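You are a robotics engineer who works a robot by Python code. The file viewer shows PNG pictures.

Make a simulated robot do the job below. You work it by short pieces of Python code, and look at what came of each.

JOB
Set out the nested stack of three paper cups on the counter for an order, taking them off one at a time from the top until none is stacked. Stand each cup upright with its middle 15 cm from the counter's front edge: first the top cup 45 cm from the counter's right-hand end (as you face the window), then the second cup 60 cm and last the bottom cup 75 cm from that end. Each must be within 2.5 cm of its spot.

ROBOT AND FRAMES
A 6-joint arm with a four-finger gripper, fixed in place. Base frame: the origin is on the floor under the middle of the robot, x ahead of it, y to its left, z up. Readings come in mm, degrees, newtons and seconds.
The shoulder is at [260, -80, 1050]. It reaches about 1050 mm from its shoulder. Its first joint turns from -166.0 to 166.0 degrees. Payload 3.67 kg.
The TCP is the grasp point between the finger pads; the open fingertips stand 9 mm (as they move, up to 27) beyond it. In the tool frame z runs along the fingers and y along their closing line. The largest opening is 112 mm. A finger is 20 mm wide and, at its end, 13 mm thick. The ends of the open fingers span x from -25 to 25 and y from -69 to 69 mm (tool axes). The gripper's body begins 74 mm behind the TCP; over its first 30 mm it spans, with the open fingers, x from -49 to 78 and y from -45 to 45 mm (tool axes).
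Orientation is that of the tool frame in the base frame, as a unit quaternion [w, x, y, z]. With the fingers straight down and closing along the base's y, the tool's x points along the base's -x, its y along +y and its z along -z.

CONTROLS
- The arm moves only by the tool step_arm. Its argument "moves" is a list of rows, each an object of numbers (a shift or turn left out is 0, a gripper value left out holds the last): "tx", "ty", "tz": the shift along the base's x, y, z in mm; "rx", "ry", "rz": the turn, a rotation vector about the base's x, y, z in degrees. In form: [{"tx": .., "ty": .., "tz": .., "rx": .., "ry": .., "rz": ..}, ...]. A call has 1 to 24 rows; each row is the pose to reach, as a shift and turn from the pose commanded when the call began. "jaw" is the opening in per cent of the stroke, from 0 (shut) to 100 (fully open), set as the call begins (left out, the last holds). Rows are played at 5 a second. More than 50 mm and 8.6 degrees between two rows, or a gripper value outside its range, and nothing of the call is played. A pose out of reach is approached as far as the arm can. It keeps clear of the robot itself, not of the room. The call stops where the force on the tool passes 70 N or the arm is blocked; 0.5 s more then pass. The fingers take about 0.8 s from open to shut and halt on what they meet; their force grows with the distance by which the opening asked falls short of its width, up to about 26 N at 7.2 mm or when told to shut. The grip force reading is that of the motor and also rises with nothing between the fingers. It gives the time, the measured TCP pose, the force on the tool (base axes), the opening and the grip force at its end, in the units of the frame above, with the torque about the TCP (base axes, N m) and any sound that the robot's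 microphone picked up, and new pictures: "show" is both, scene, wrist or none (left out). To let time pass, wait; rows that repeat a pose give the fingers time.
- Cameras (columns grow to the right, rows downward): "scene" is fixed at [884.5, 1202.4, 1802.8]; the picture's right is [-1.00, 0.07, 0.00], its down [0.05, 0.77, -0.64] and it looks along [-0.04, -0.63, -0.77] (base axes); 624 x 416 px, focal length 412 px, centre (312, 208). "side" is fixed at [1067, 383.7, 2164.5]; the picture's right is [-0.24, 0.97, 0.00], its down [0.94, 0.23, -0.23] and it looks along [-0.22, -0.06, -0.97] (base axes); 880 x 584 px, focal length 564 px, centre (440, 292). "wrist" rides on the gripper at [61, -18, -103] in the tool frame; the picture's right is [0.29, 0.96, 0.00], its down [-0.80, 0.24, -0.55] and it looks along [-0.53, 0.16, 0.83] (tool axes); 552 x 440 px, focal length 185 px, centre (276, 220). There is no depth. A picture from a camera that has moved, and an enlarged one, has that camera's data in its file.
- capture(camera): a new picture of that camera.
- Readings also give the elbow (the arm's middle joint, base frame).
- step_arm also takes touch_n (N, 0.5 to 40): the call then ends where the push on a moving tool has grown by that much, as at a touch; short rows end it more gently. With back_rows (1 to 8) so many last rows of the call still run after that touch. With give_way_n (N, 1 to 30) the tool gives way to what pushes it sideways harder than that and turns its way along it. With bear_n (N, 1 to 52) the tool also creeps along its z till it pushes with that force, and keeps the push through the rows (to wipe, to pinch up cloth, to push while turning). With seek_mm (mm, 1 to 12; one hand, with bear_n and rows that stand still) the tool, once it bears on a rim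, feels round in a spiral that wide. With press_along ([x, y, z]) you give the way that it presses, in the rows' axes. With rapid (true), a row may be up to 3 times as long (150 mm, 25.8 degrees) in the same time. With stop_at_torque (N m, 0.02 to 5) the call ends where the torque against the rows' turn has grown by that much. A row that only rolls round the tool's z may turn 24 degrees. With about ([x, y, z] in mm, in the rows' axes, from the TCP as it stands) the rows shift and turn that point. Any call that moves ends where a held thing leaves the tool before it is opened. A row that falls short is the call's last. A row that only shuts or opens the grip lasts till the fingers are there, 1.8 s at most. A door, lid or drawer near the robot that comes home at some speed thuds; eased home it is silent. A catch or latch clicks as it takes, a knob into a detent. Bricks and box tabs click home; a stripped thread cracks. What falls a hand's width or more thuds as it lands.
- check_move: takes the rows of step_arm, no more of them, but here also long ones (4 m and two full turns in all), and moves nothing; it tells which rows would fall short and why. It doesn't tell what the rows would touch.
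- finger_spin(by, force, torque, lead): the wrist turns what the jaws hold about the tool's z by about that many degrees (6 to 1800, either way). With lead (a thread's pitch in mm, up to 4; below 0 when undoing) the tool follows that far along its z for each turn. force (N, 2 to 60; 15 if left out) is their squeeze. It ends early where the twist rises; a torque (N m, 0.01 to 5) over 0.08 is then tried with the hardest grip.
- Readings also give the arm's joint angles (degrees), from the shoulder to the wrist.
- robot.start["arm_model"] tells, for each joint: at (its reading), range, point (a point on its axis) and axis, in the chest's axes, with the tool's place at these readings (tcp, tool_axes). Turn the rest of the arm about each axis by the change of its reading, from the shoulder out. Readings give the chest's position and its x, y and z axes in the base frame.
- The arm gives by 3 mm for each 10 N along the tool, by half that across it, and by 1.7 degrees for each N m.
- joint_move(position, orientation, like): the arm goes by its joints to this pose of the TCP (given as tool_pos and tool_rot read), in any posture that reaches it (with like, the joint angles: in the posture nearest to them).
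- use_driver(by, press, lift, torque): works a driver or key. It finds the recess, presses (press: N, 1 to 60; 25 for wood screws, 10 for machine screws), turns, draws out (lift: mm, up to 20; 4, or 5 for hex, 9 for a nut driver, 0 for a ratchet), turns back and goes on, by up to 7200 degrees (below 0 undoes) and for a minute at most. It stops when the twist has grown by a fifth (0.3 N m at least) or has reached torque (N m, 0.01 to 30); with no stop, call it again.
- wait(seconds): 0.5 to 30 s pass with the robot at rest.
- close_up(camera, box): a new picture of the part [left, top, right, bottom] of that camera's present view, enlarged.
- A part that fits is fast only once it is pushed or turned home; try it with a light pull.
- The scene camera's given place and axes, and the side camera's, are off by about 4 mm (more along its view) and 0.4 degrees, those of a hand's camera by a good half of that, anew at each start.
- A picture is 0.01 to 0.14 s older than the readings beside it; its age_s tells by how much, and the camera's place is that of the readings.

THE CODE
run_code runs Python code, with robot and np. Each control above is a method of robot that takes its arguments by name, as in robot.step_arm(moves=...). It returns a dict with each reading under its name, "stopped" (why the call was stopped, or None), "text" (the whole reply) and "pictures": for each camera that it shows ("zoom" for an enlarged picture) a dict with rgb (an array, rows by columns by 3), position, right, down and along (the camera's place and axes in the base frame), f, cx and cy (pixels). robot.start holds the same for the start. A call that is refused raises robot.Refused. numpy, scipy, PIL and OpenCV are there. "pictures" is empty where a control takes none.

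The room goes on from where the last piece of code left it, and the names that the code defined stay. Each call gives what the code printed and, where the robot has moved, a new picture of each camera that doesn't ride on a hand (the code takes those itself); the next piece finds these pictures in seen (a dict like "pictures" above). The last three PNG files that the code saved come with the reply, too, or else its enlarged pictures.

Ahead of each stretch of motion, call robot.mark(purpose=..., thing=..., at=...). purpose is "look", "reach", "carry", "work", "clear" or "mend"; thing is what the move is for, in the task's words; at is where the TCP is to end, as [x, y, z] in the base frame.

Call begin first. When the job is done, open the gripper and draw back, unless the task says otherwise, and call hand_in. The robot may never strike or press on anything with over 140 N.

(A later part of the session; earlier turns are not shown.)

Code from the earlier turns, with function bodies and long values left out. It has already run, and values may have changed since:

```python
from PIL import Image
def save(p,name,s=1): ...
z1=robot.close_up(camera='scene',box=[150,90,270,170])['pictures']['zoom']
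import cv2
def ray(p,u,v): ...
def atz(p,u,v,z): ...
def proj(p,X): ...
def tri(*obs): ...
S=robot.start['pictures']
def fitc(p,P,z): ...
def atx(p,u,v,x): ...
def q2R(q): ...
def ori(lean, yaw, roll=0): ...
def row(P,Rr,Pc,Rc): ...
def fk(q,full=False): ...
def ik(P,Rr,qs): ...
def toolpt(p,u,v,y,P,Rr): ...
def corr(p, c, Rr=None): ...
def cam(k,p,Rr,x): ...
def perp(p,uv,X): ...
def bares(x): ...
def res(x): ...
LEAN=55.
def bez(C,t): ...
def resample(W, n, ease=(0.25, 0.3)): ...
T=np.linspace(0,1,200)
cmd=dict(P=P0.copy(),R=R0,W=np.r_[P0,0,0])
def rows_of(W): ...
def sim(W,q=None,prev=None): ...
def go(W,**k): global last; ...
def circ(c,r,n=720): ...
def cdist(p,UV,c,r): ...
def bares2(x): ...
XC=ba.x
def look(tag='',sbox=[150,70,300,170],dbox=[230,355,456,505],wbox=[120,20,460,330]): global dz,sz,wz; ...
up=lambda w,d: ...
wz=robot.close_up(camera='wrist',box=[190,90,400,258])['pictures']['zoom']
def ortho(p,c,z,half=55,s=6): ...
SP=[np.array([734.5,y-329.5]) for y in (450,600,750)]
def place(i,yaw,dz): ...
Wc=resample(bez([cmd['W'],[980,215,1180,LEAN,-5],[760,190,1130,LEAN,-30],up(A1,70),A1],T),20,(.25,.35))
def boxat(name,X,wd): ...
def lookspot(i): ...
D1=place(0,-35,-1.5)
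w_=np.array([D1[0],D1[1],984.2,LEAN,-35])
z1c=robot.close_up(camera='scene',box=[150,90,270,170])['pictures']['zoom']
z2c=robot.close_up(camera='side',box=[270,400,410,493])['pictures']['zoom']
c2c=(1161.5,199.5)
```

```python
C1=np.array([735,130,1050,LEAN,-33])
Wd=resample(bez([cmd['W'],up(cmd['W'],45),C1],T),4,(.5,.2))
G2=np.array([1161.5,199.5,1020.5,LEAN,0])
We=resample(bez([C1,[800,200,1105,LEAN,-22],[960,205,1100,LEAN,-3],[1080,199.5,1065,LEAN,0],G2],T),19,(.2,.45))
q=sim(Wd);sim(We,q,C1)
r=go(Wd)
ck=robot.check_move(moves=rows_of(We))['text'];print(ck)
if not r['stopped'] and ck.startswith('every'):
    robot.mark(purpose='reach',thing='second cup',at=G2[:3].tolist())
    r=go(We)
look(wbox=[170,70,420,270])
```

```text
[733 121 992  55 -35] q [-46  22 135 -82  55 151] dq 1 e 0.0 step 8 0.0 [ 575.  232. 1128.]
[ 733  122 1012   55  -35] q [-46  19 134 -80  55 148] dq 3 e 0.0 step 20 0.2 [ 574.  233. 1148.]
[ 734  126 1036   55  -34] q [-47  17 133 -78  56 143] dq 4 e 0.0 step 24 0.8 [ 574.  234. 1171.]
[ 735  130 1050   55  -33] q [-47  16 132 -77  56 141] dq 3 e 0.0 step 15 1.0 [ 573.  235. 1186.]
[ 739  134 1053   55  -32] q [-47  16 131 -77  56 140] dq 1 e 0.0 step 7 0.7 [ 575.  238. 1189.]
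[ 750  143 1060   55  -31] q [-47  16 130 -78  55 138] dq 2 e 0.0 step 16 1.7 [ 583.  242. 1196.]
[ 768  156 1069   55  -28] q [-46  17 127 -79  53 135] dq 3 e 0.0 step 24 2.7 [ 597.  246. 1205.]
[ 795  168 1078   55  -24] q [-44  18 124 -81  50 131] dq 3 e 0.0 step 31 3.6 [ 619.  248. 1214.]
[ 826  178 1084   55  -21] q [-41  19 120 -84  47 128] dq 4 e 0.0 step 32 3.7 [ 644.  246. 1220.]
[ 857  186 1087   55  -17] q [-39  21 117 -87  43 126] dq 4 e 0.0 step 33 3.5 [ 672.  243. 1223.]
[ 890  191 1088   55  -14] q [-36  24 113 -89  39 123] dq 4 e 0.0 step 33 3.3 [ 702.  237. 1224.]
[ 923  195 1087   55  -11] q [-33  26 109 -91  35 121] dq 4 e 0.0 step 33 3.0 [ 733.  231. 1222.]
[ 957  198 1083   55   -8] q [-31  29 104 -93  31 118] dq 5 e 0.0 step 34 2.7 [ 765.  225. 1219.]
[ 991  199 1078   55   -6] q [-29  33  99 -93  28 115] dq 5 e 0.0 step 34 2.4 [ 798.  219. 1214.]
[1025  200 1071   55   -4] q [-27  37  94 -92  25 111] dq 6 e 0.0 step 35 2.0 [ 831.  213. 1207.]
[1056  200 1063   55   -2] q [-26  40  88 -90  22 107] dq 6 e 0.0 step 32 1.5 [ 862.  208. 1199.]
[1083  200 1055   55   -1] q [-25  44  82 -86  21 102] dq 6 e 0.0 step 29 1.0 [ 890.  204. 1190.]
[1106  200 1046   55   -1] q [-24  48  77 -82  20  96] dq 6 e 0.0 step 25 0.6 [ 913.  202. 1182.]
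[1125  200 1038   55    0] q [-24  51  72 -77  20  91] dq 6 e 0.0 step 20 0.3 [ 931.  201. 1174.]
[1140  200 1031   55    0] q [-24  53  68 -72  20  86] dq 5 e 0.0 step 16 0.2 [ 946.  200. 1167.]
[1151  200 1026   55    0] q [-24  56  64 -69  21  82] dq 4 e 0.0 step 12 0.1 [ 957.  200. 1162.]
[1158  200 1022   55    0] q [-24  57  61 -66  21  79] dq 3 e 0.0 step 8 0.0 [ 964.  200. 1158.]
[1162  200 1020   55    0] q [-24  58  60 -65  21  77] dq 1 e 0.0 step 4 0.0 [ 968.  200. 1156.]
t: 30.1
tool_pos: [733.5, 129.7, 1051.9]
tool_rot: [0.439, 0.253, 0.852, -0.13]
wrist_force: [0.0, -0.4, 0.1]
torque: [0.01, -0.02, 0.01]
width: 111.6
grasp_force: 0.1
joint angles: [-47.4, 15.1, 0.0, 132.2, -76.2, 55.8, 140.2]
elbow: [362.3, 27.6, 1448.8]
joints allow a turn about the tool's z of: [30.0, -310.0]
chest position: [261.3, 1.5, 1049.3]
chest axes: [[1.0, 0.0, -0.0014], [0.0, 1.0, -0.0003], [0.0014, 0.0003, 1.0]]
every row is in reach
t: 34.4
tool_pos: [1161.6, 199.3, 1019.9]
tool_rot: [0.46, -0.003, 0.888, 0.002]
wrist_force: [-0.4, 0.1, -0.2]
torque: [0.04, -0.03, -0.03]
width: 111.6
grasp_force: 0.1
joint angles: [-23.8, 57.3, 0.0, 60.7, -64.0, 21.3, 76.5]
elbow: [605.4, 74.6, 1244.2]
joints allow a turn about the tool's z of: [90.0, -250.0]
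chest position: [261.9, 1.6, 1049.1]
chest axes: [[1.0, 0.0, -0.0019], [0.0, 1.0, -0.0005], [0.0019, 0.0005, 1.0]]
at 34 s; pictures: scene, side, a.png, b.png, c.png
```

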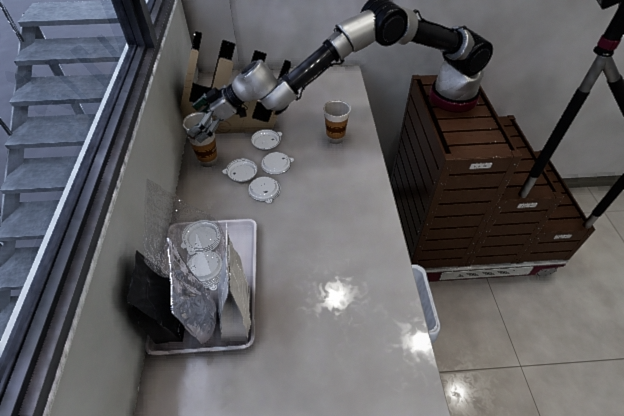

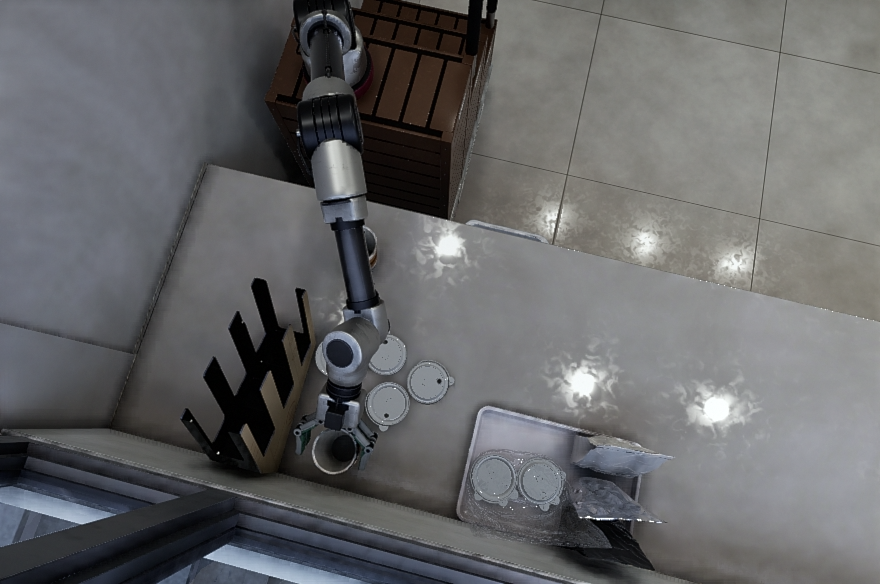

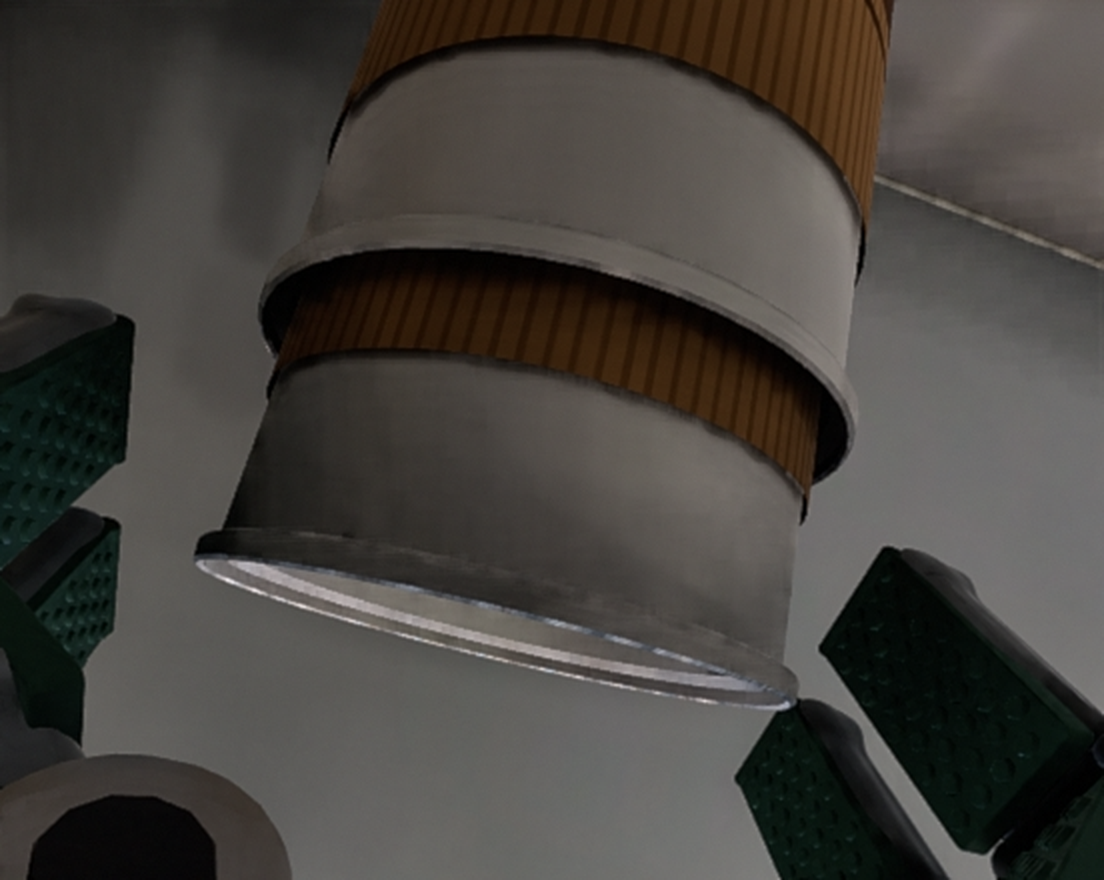

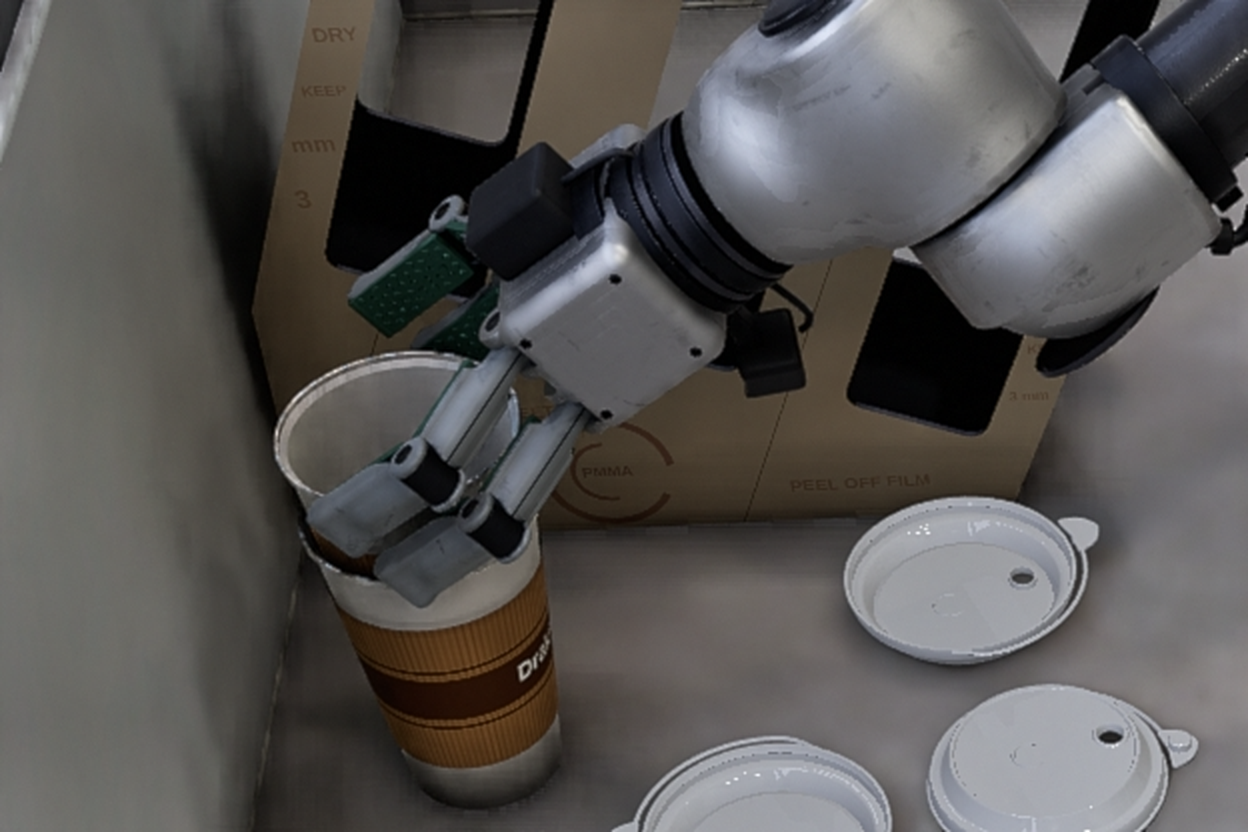

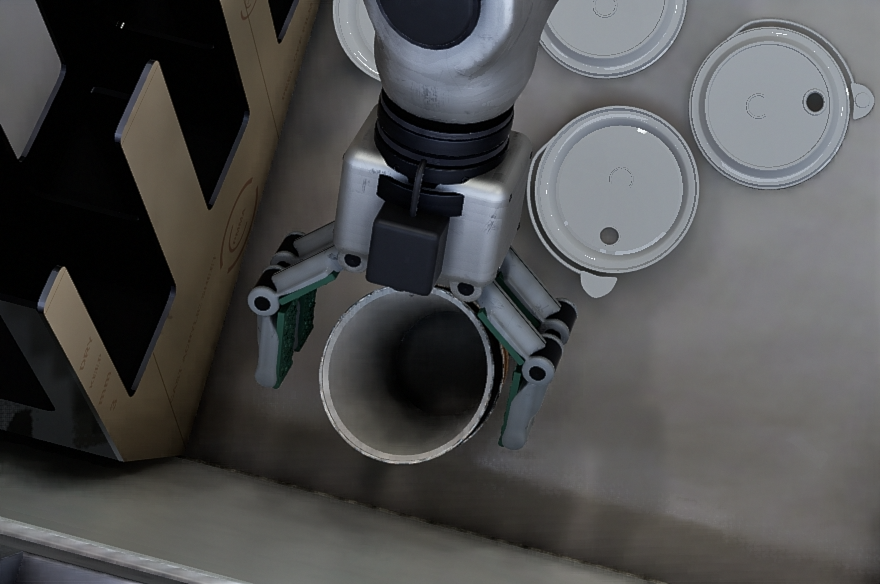

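```python
r=go([G2],jaw=71.5)
wk=robot.close_up(camera='wrist',box=[190,90,400,258])['pictures']['zoom']
robot.mark(purpose='carry',thing='second cup',at=place(1,-20,0)[:3].round().tolist())
r=go(resample(bez([G2,up(G2,12)],T),5,(.5,.3)))
look(wbox=[190,90,400,258]);save(wk,'c.png',2)
```

```text
t: 36.0
tool_pos: [1161.1, 200.4, 1021.1]
tool_rot: [0.463, -0.003, 0.887, 0.0]
wrist_force: [0.1, -0.1, 3.0]
mean force: [-0.5, 0.02, 1.86]
torque: [-0.03, -0.05, -0.01]
width: 82.2
grasp_force: 7.1
joint angles: [-23.7, 57.1, 0.0, 61.2, -66.1, 21.1, 78.3]
elbow: [609.0, 72.1, 1247.0]
joints allow a turn about the tool's z of: [90.0, -250.0]
chest position: [261.8, 1.6, 1049.2]
chest axes: [[1.0, 0.0, -0.0018], [0.0, 1.0, -0.0004], [0.0018, 0.0004, 1.0]]
t: 37.5
tool_pos: [1162.0, 199.1, 1033.4]
tool_rot: [0.462, -0.002, 0.887, 0.0]
wrist_force: [0.4, 0.2, 0.2]
torque: [0.01, 0.03, 0.01]
width: 82.2
grasp_force: 3.4
joint angles: [-24.0, 56.8, 0.0, 59.7, -61.9, 22.1, 74.0]
elbow: [604.7, 73.4, 1248.9]
joints allow a turn about the tool's z of: [100.0, -240.0]
chest position: [261.9, 1.6, 1049.1]
chest axes: [[1.0, 0.0, -0.0019], [0.0, 1.0, -0.0005], [0.0019, 0.0005, 1.0]]
at 38 s; pictures: scene, side, a.png, b.png, c.png
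```

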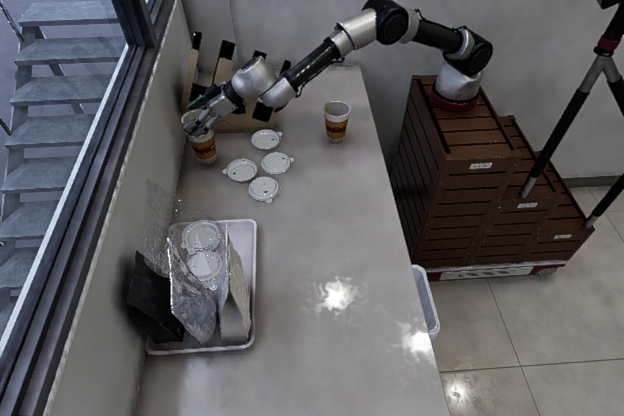

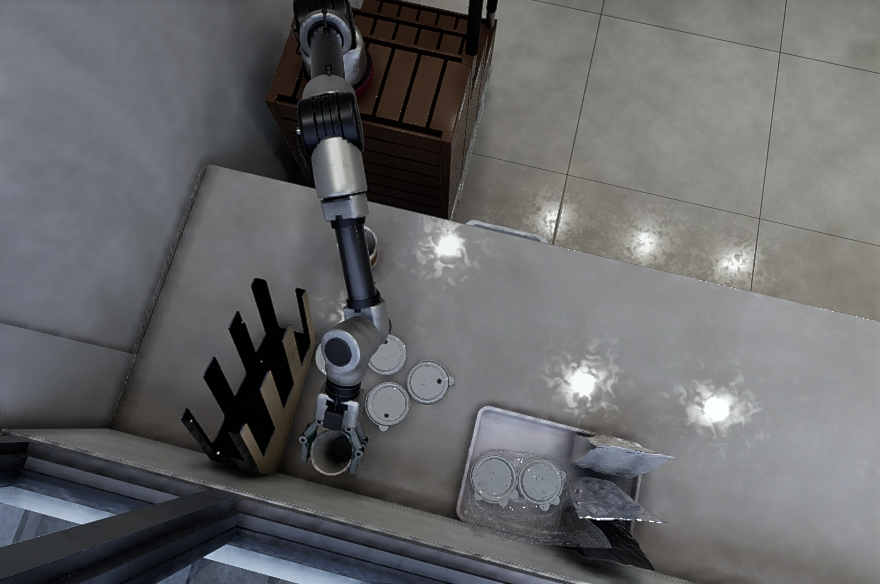

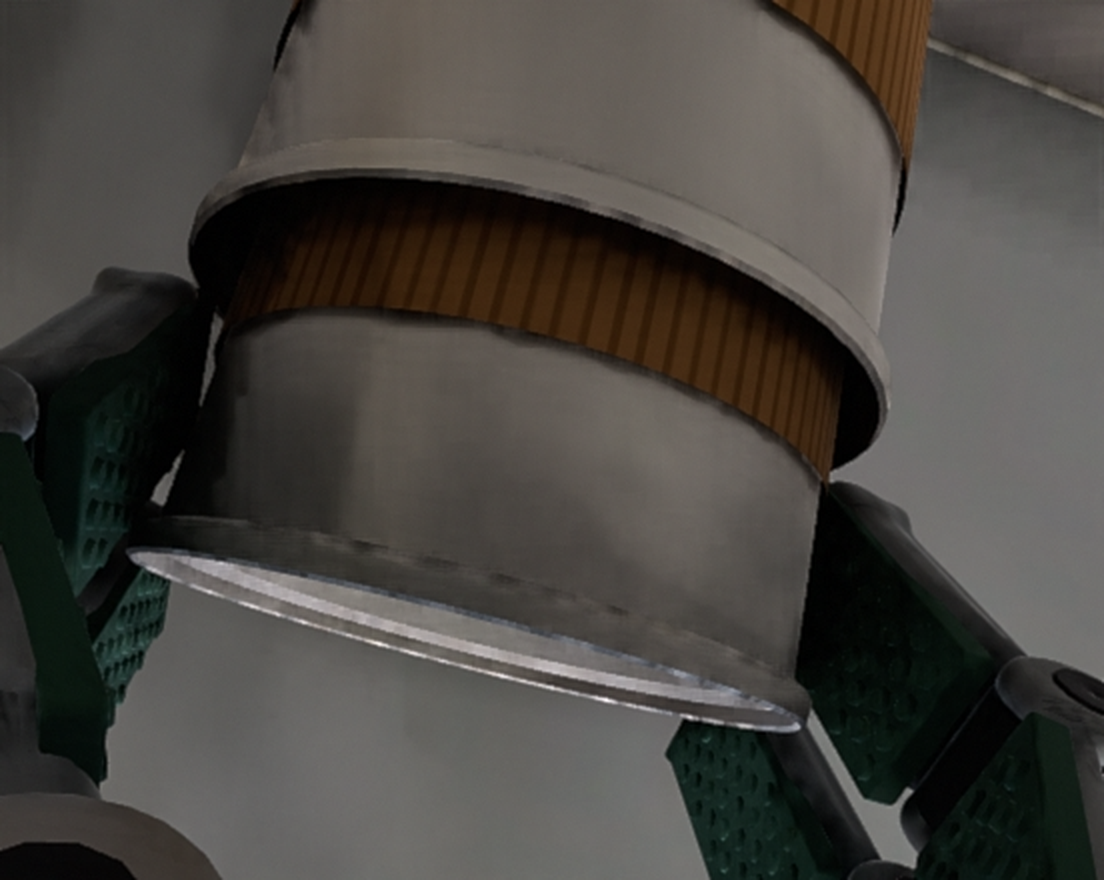

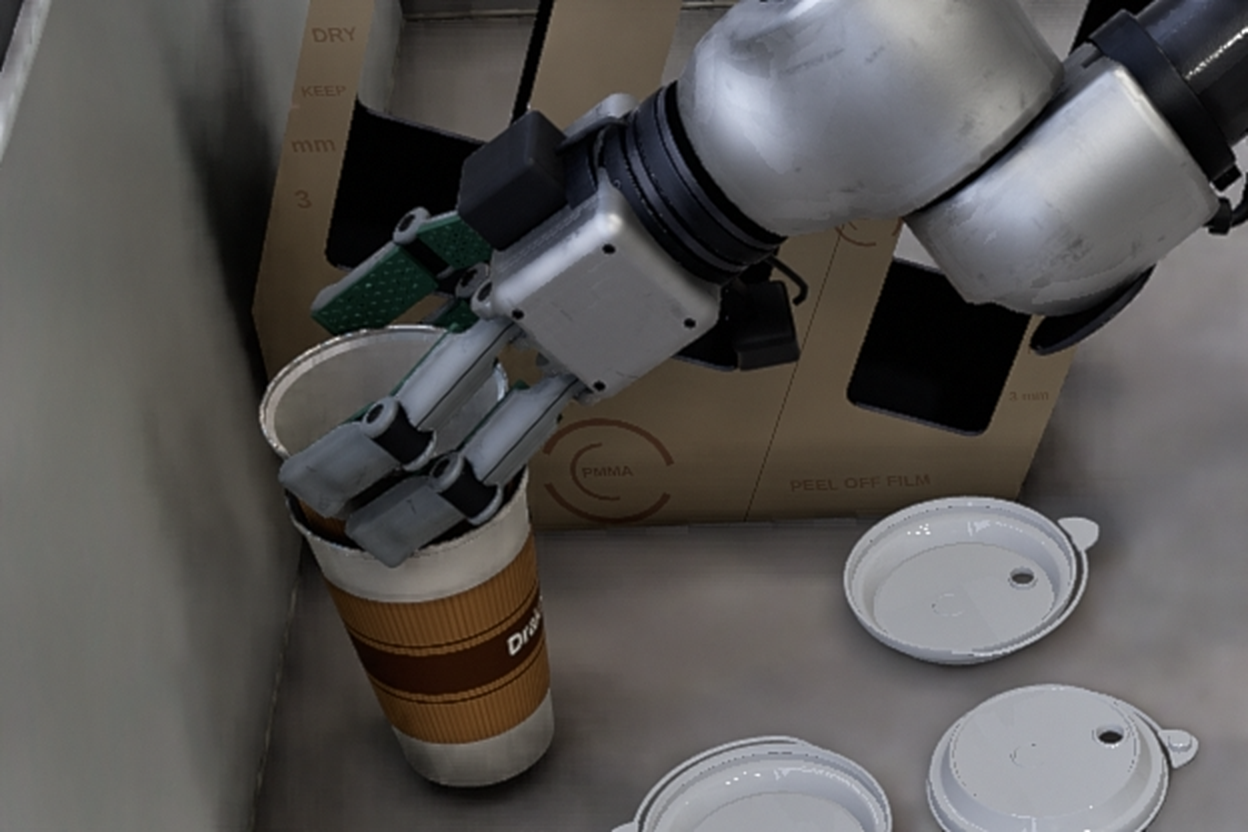

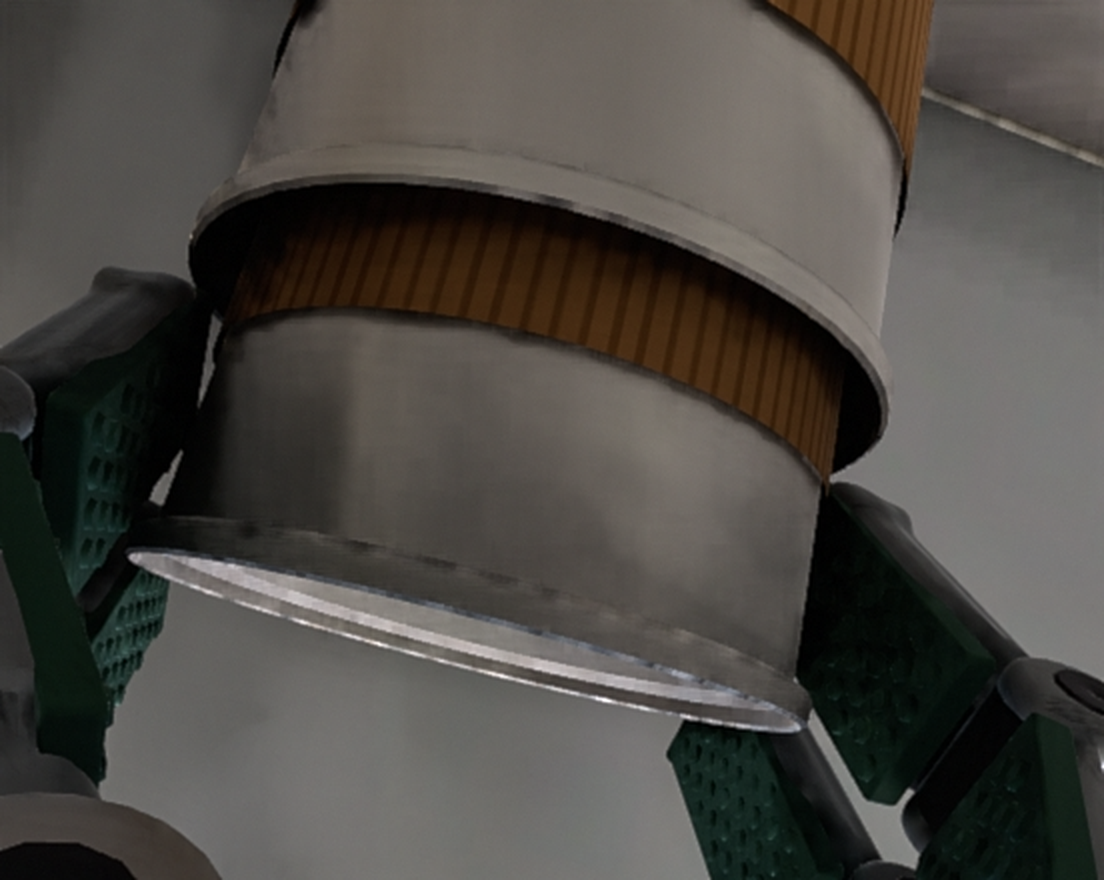

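```python
ref=wz['rgb'].astype(float).mean(2)
def rimrow(p):
    col=cv2.GaussianBlur(p['rgb'].astype(float).mean(2),(0,0),1)[:150,200:230].mean(1);g=np.diff(col);return int(np.argmin(g))
r0=rimrow(wz);print(r0)
for i in range(5):
    r=robot.wait(seconds=1.5 if i==0 else 1);last=r
    p=robot.close_up(camera='wrist',box=[190,90,400,258])['pictures']['zoom']
    print(r['t'],r['width'],r['grasp_force'],r['mean force'],rimrow(p),r.get('sound'))
    if abs(rimrow(p)-r0)>35: break
look(wbox=[190,90,400,258])
```

```text
89
39.0 80.4 1.5 [0.14, 0.11, -0.27] 28 None
at 39 s; pictures: scene, side, a.png, b.png, c.png
```

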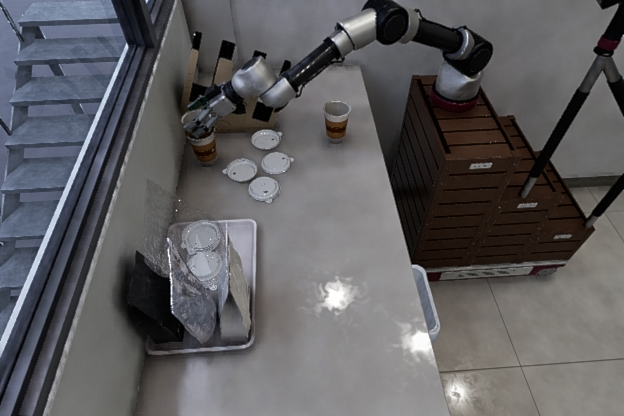

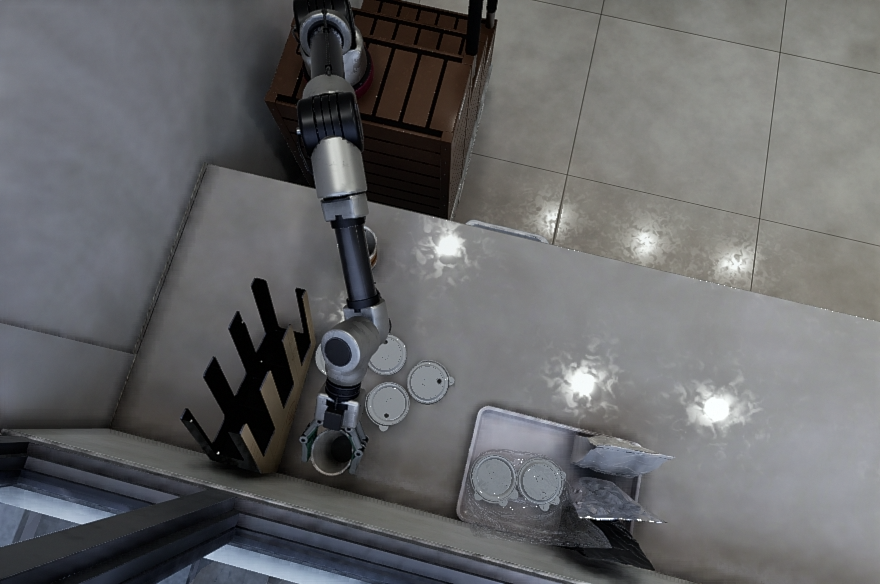

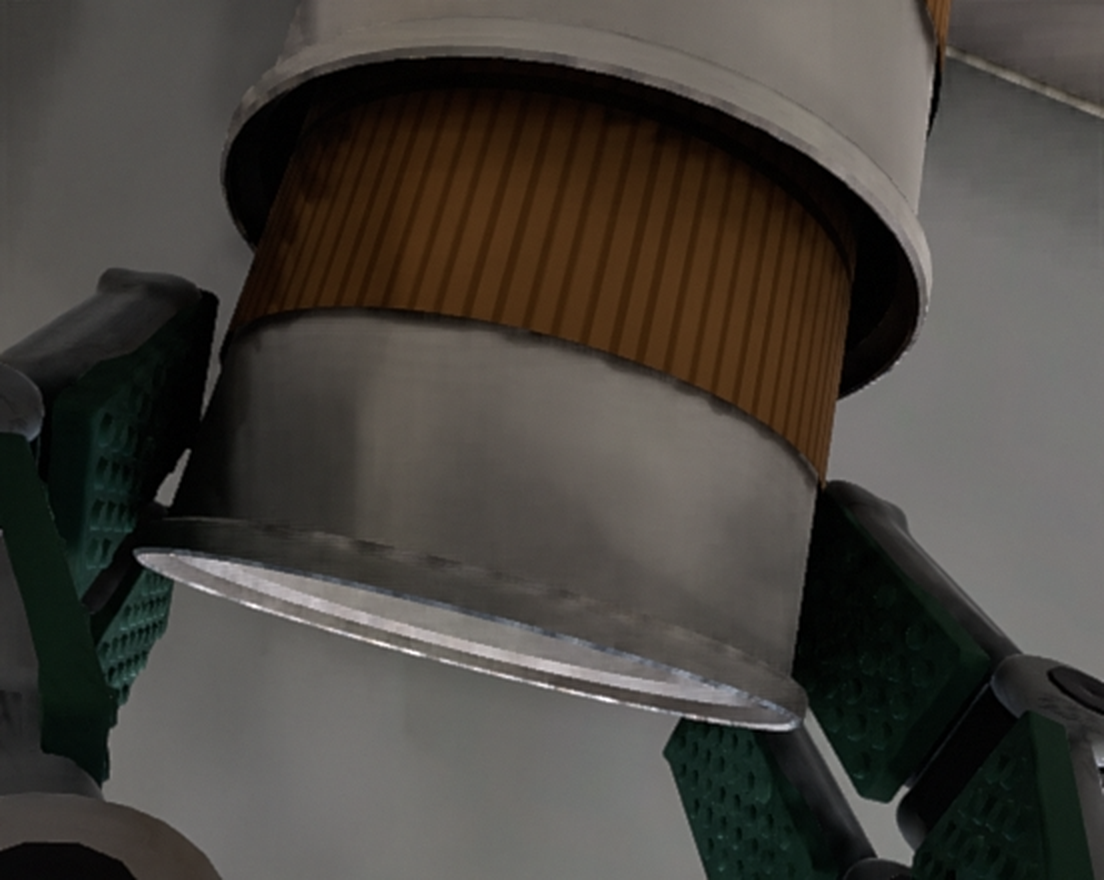

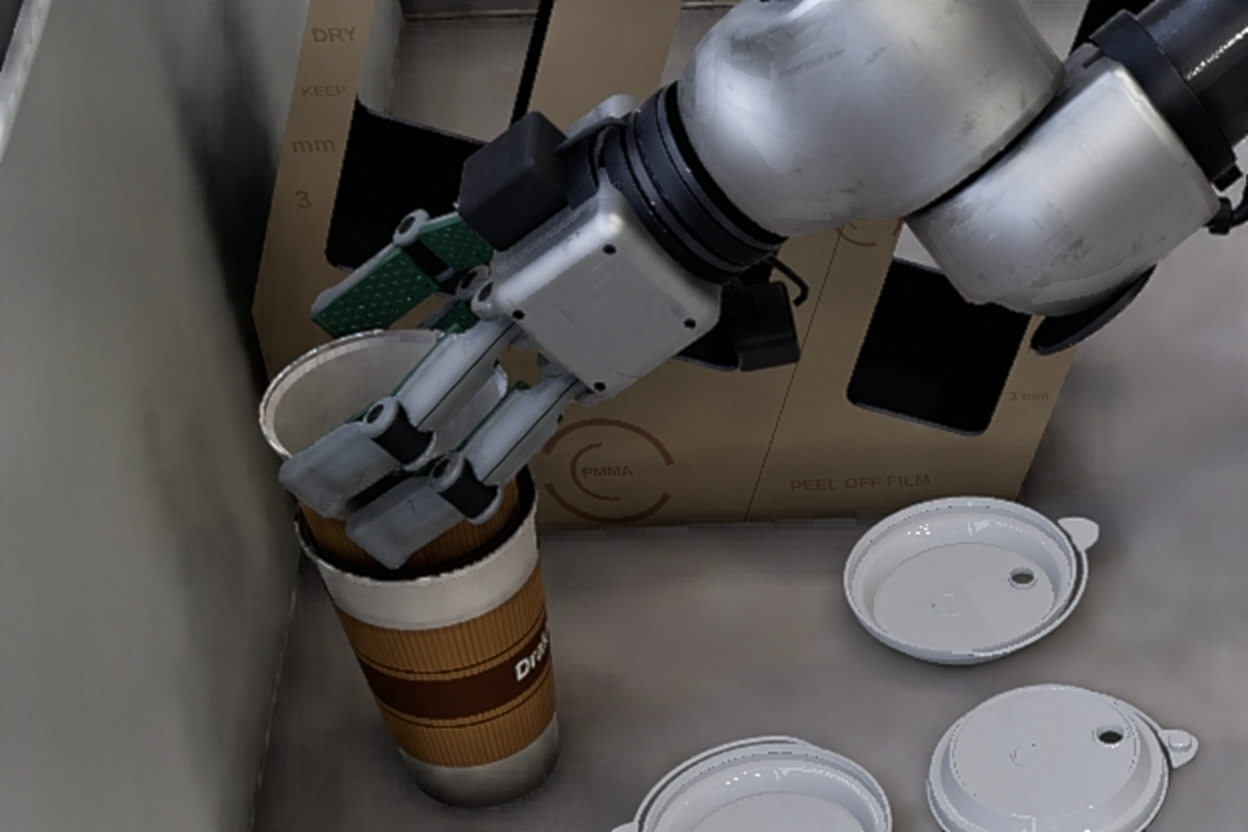

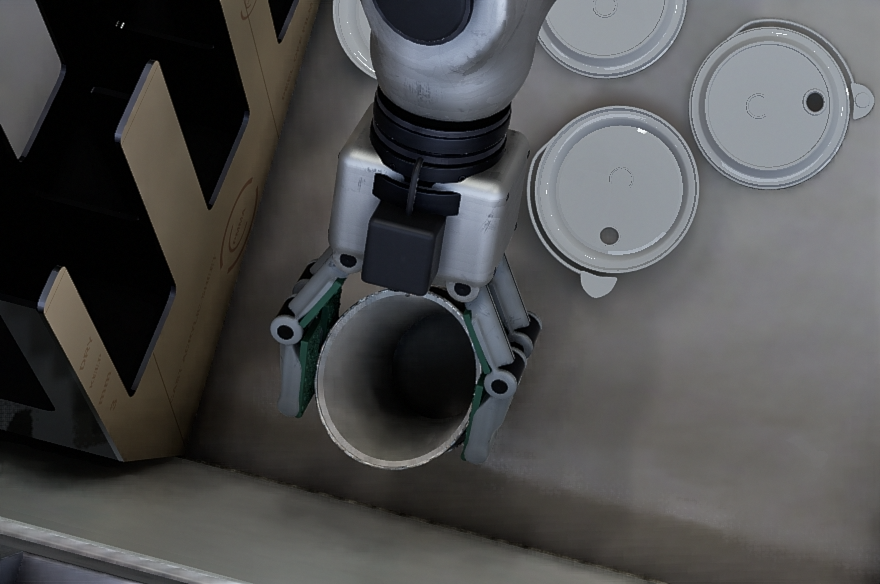

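```python
A2=place(1,-20,8)
V2=up(G2,88)
path=np.r_[bez([cmd['W'],V2],T),bez([V2,up(V2,70),[1080,205,1165,LEAN,0],[800,262,1090,LEAN,-17],up(A2,60),A2],T)[1:]]
Wf=resample(path,24,(.42,.3))
sim(Wf);print(robot.check_move(moves=rows_of(Wf))['text'])
```

```text
[1162  200 1037   55    0] q [-24  57  58 -60  23  72] dq 2 e 0.0 step 5 0.0 [ 968.  200. 1173.]
[1162  200 1045   55    0] q [-24  57  58 -58  23  70] dq 2 e 0.0 step 8 0.0 [ 968.  200. 1181.]
[1162  199 1057   55    0] q [-25  57  56 -55  25  67] dq 3 e 0.0 step 12 0.0 [ 968.  200. 1193.]
[1162  200 1072   55    0] q [-25  56  54 -51  26  63] dq 4 e 0.0 step 15 0.0 [ 968.  200. 1208.]
[1162  200 1091   55    0] q [-25  56  52 -47  28  58] dq 5 e 0.0 step 19 0.0 [ 968.  200. 1227.]
[1161  200 1114   55    0] q [-25  56  48 -43  31  54] dq 5 e 0.0 step 22 0.0 [ 968.  200. 1249.]
[1151  201 1137   55    0] q [-26  53  49 -42  33  53] dq 2 e 0.0 step 25 0.2 [ 957.  201. 1272.]
[1124  204 1147   55   -1] q [-27  48  59 -48  31  61] dq 10 e 0.0 step 29 0.8 [ 930.  208. 1283.]
[1092  209 1148   55   -2] q [-28  43  69 -57  29  72] dq 11 e 0.0 step 33 1.2 [ 898.  216. 1284.]
[1057  215 1145   55   -4] q [-29  38  78 -65  29  83] dq 11 e 0.0 step 35 1.5 [ 864.  227. 1280.]
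[1023  220 1138   55   -5] q [-31  35  86 -72  31  92] dq 9 e 0.0 step 35 1.5 [ 830.  238. 1274.]
[ 989  226 1131   55   -7] q [-33  32  92 -77  33 100] dq 8 e 0.0 step 35 1.6 [ 797.  249. 1267.]
[ 955  232 1122   55   -8] q [-35  29  98 -80  35 107] dq 7 e 0.0 step 35 1.6 [ 764.  260. 1258.]
[ 922  238 1113   55  -10] q [-38  27 103 -82  38 112] dq 6 e 0.0 step 35 1.7 [ 731.  272. 1248.]
[ 889  244 1102   55  -12] q [-40  26 107 -83  41 117] dq 5 e 0.0 step 35 1.7 [ 699.  283. 1238.]
[ 856  250 1090   55  -14] q [-43  25 111 -83  44 122] dq 5 e 0.0 step 35 1.7 [ 668.  295. 1226.]
[ 824  255 1077   55  -15] q [-47  24 114 -83  47 126] dq 4 e 0.0 step 35 1.7 [ 637.  306. 1213.]
[ 794  261 1063   55  -17] q [-50  24 117 -82  49 130] dq 4 e 0.0 step 33 1.6 [ 609.  317. 1199.]
[ 770  265 1048   55  -18] q [-52  24 119 -81  51 134] dq 4 e 0.0 step 29 1.3 [ 586.  325. 1184.]
[ 752  268 1033   55  -19] q [-54  25 121 -81  53 137] dq 3 e 0.0 step 24 1.0 [ 568.  331. 1169.]
[ 740  270 1019   55  -20] q [-56  26 122 -81  53 140] dq 3 e 0.0 step 19 0.6 [ 557.  335. 1154.]
[ 735  271 1005   55  -20] q [-56  27 123 -81  54 142] dq 2 e 0.0 step 14 0.3 [ 553.  337. 1141.]
[733 271 996  55 -20] q [-56  27 123 -82  53 144] dq 1 e 0.0 step 9 0.1 [ 551.  337. 1132.]
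[733 271 992  55 -20] q [-56  28 124 -83  53 145] dq 1 e 0.0 step 4 0.0 [ 551.  337. 1128.]
every row is in reach
at 39 s; pictures: scene, side
```

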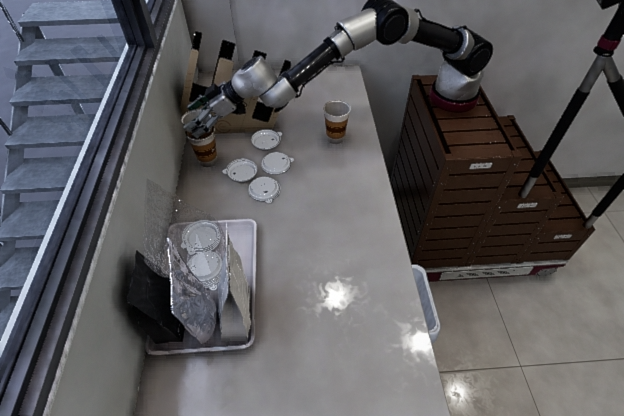

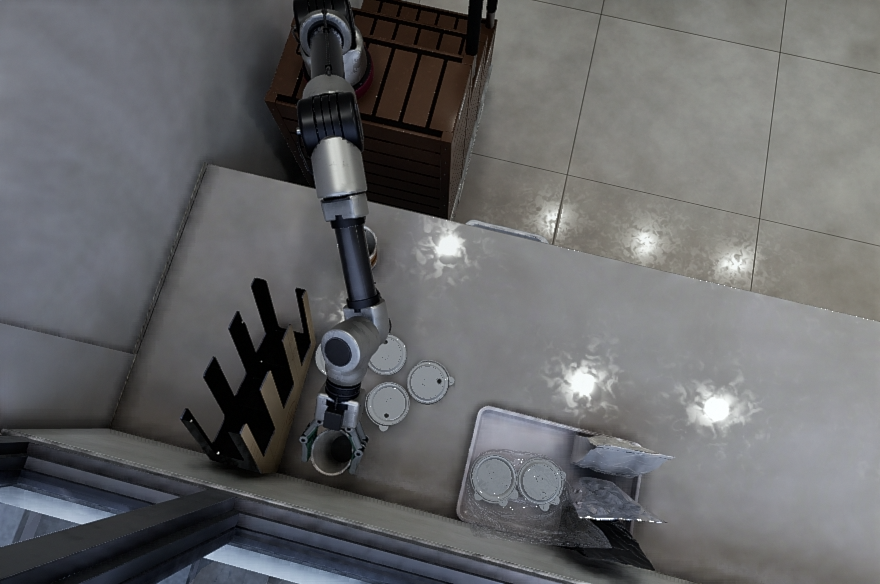

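```python
robot.mark(purpose='carry',thing='second cup',at=place(1,-20,1)[:3].round().tolist())
r=go(Wf)
wk=robot.close_up(camera='wrist',box=[190,90,400,258])['pictures']['zoom']
lookspot(1)
```

```text
t: 40.2
tool_pos: [1161.4, 200.5, 1065.5]
tool_rot: [0.46, -0.002, 0.888, 0.002]
wrist_force: [0.0, 0.4, 0.6]
torque: [-0.03, 0.03, -0.01]
width: 79.6
grasp_force: 0.1
joint angles: [-24.6, 55.7, 0.0, 56.1, -52.5, 24.9, 64.5]
elbow: [598.0, 75.4, 1255.7]
joints allow a turn about the tool's z of: [110.0, -230.0]
chest position: [261.9, 1.6, 1049.1]
chest axes: [[1.0, 0.0, -0.0019], [0.0, 1.0, -0.0005], [0.0019, 0.0005, 1.0]]
stopped in row 4: the held thing left the tool; the commanded pose is now the measured one
at 40 s; pictures: scene, side, a.png, b.png, c.png
```

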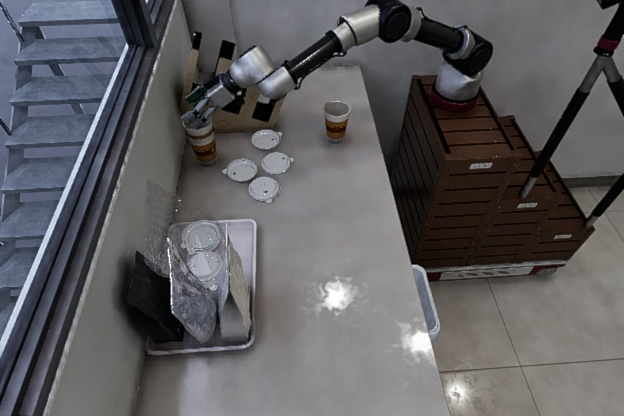

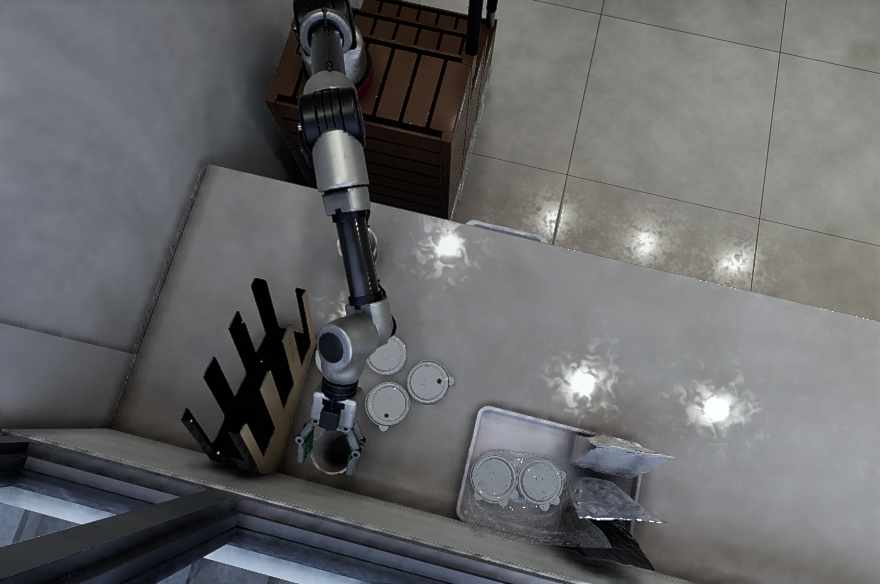

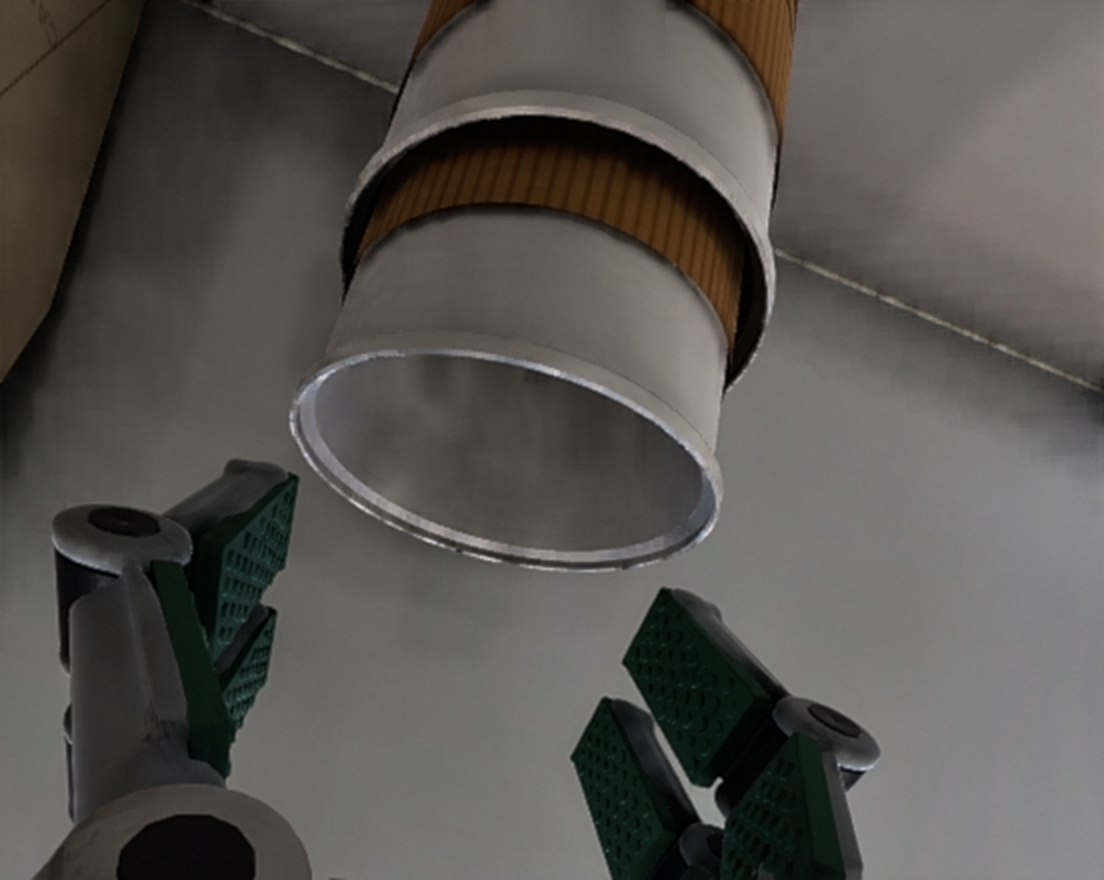

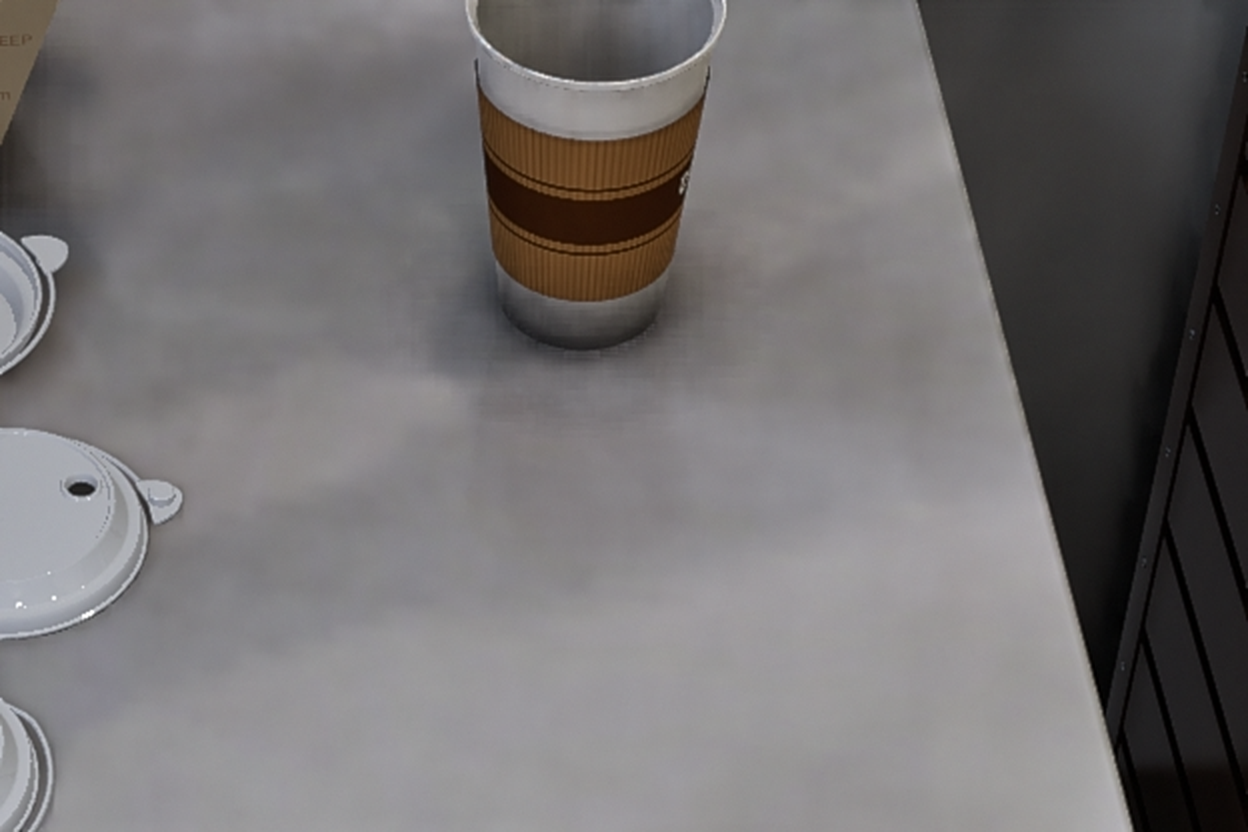

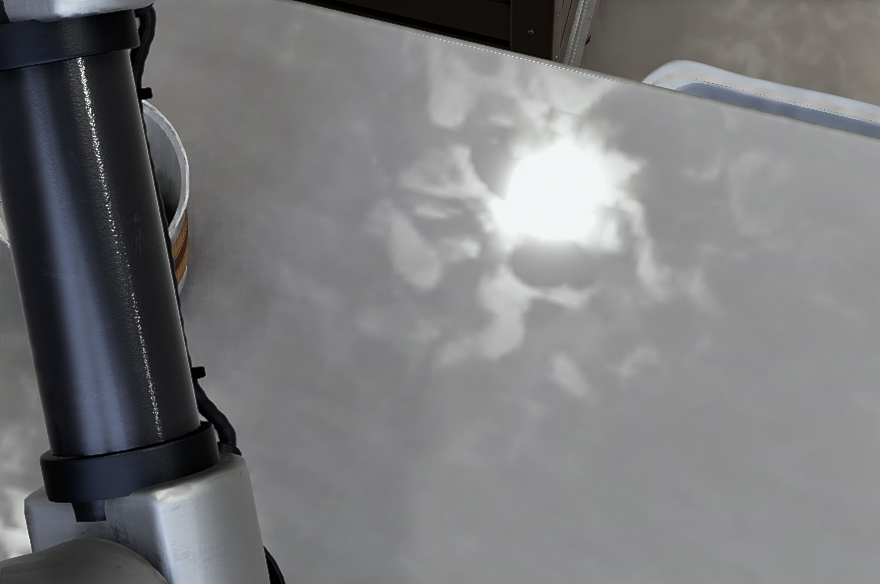

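```python
PB=np.array(last['tool_pos']);RB=q2R(last['tool_rot'])
z1d=robot.close_up(camera='scene',box=[150,90,270,170])['pictures']['zoom']
z2d=robot.close_up(camera='side',box=[270,400,410,493])['pictures']['zoom']
wq=robot.close_up(camera='wrist',box=[190,20,400,188])['pictures']['zoom']
k1=robot.close_up(camera='scene',box=boxat('scene',[*SP[0],935],105))['pictures']['zoom']
Image.fromarray(np.concatenate([ortho(cam('d',z2d,None,XC),(1162.5,199.6),1024),ortho(cam('w',wq,RB,XC),(1162.5,199.6),1024),ortho(cam('s',k1,None,XC),(734.5,120.5),987)],1)).save('a.png')
a=np.concatenate([z1c['rgb'][60:416,130:380],z1d['rgb'][60:416,130:380]],1)
Image.fromarray(a).resize((1500,1068),Image.LANCZOS).save('b.png')
save(wq,'c.png',2)
```

```text
at 40 s; pictures: a.png, b.png, c.png
```

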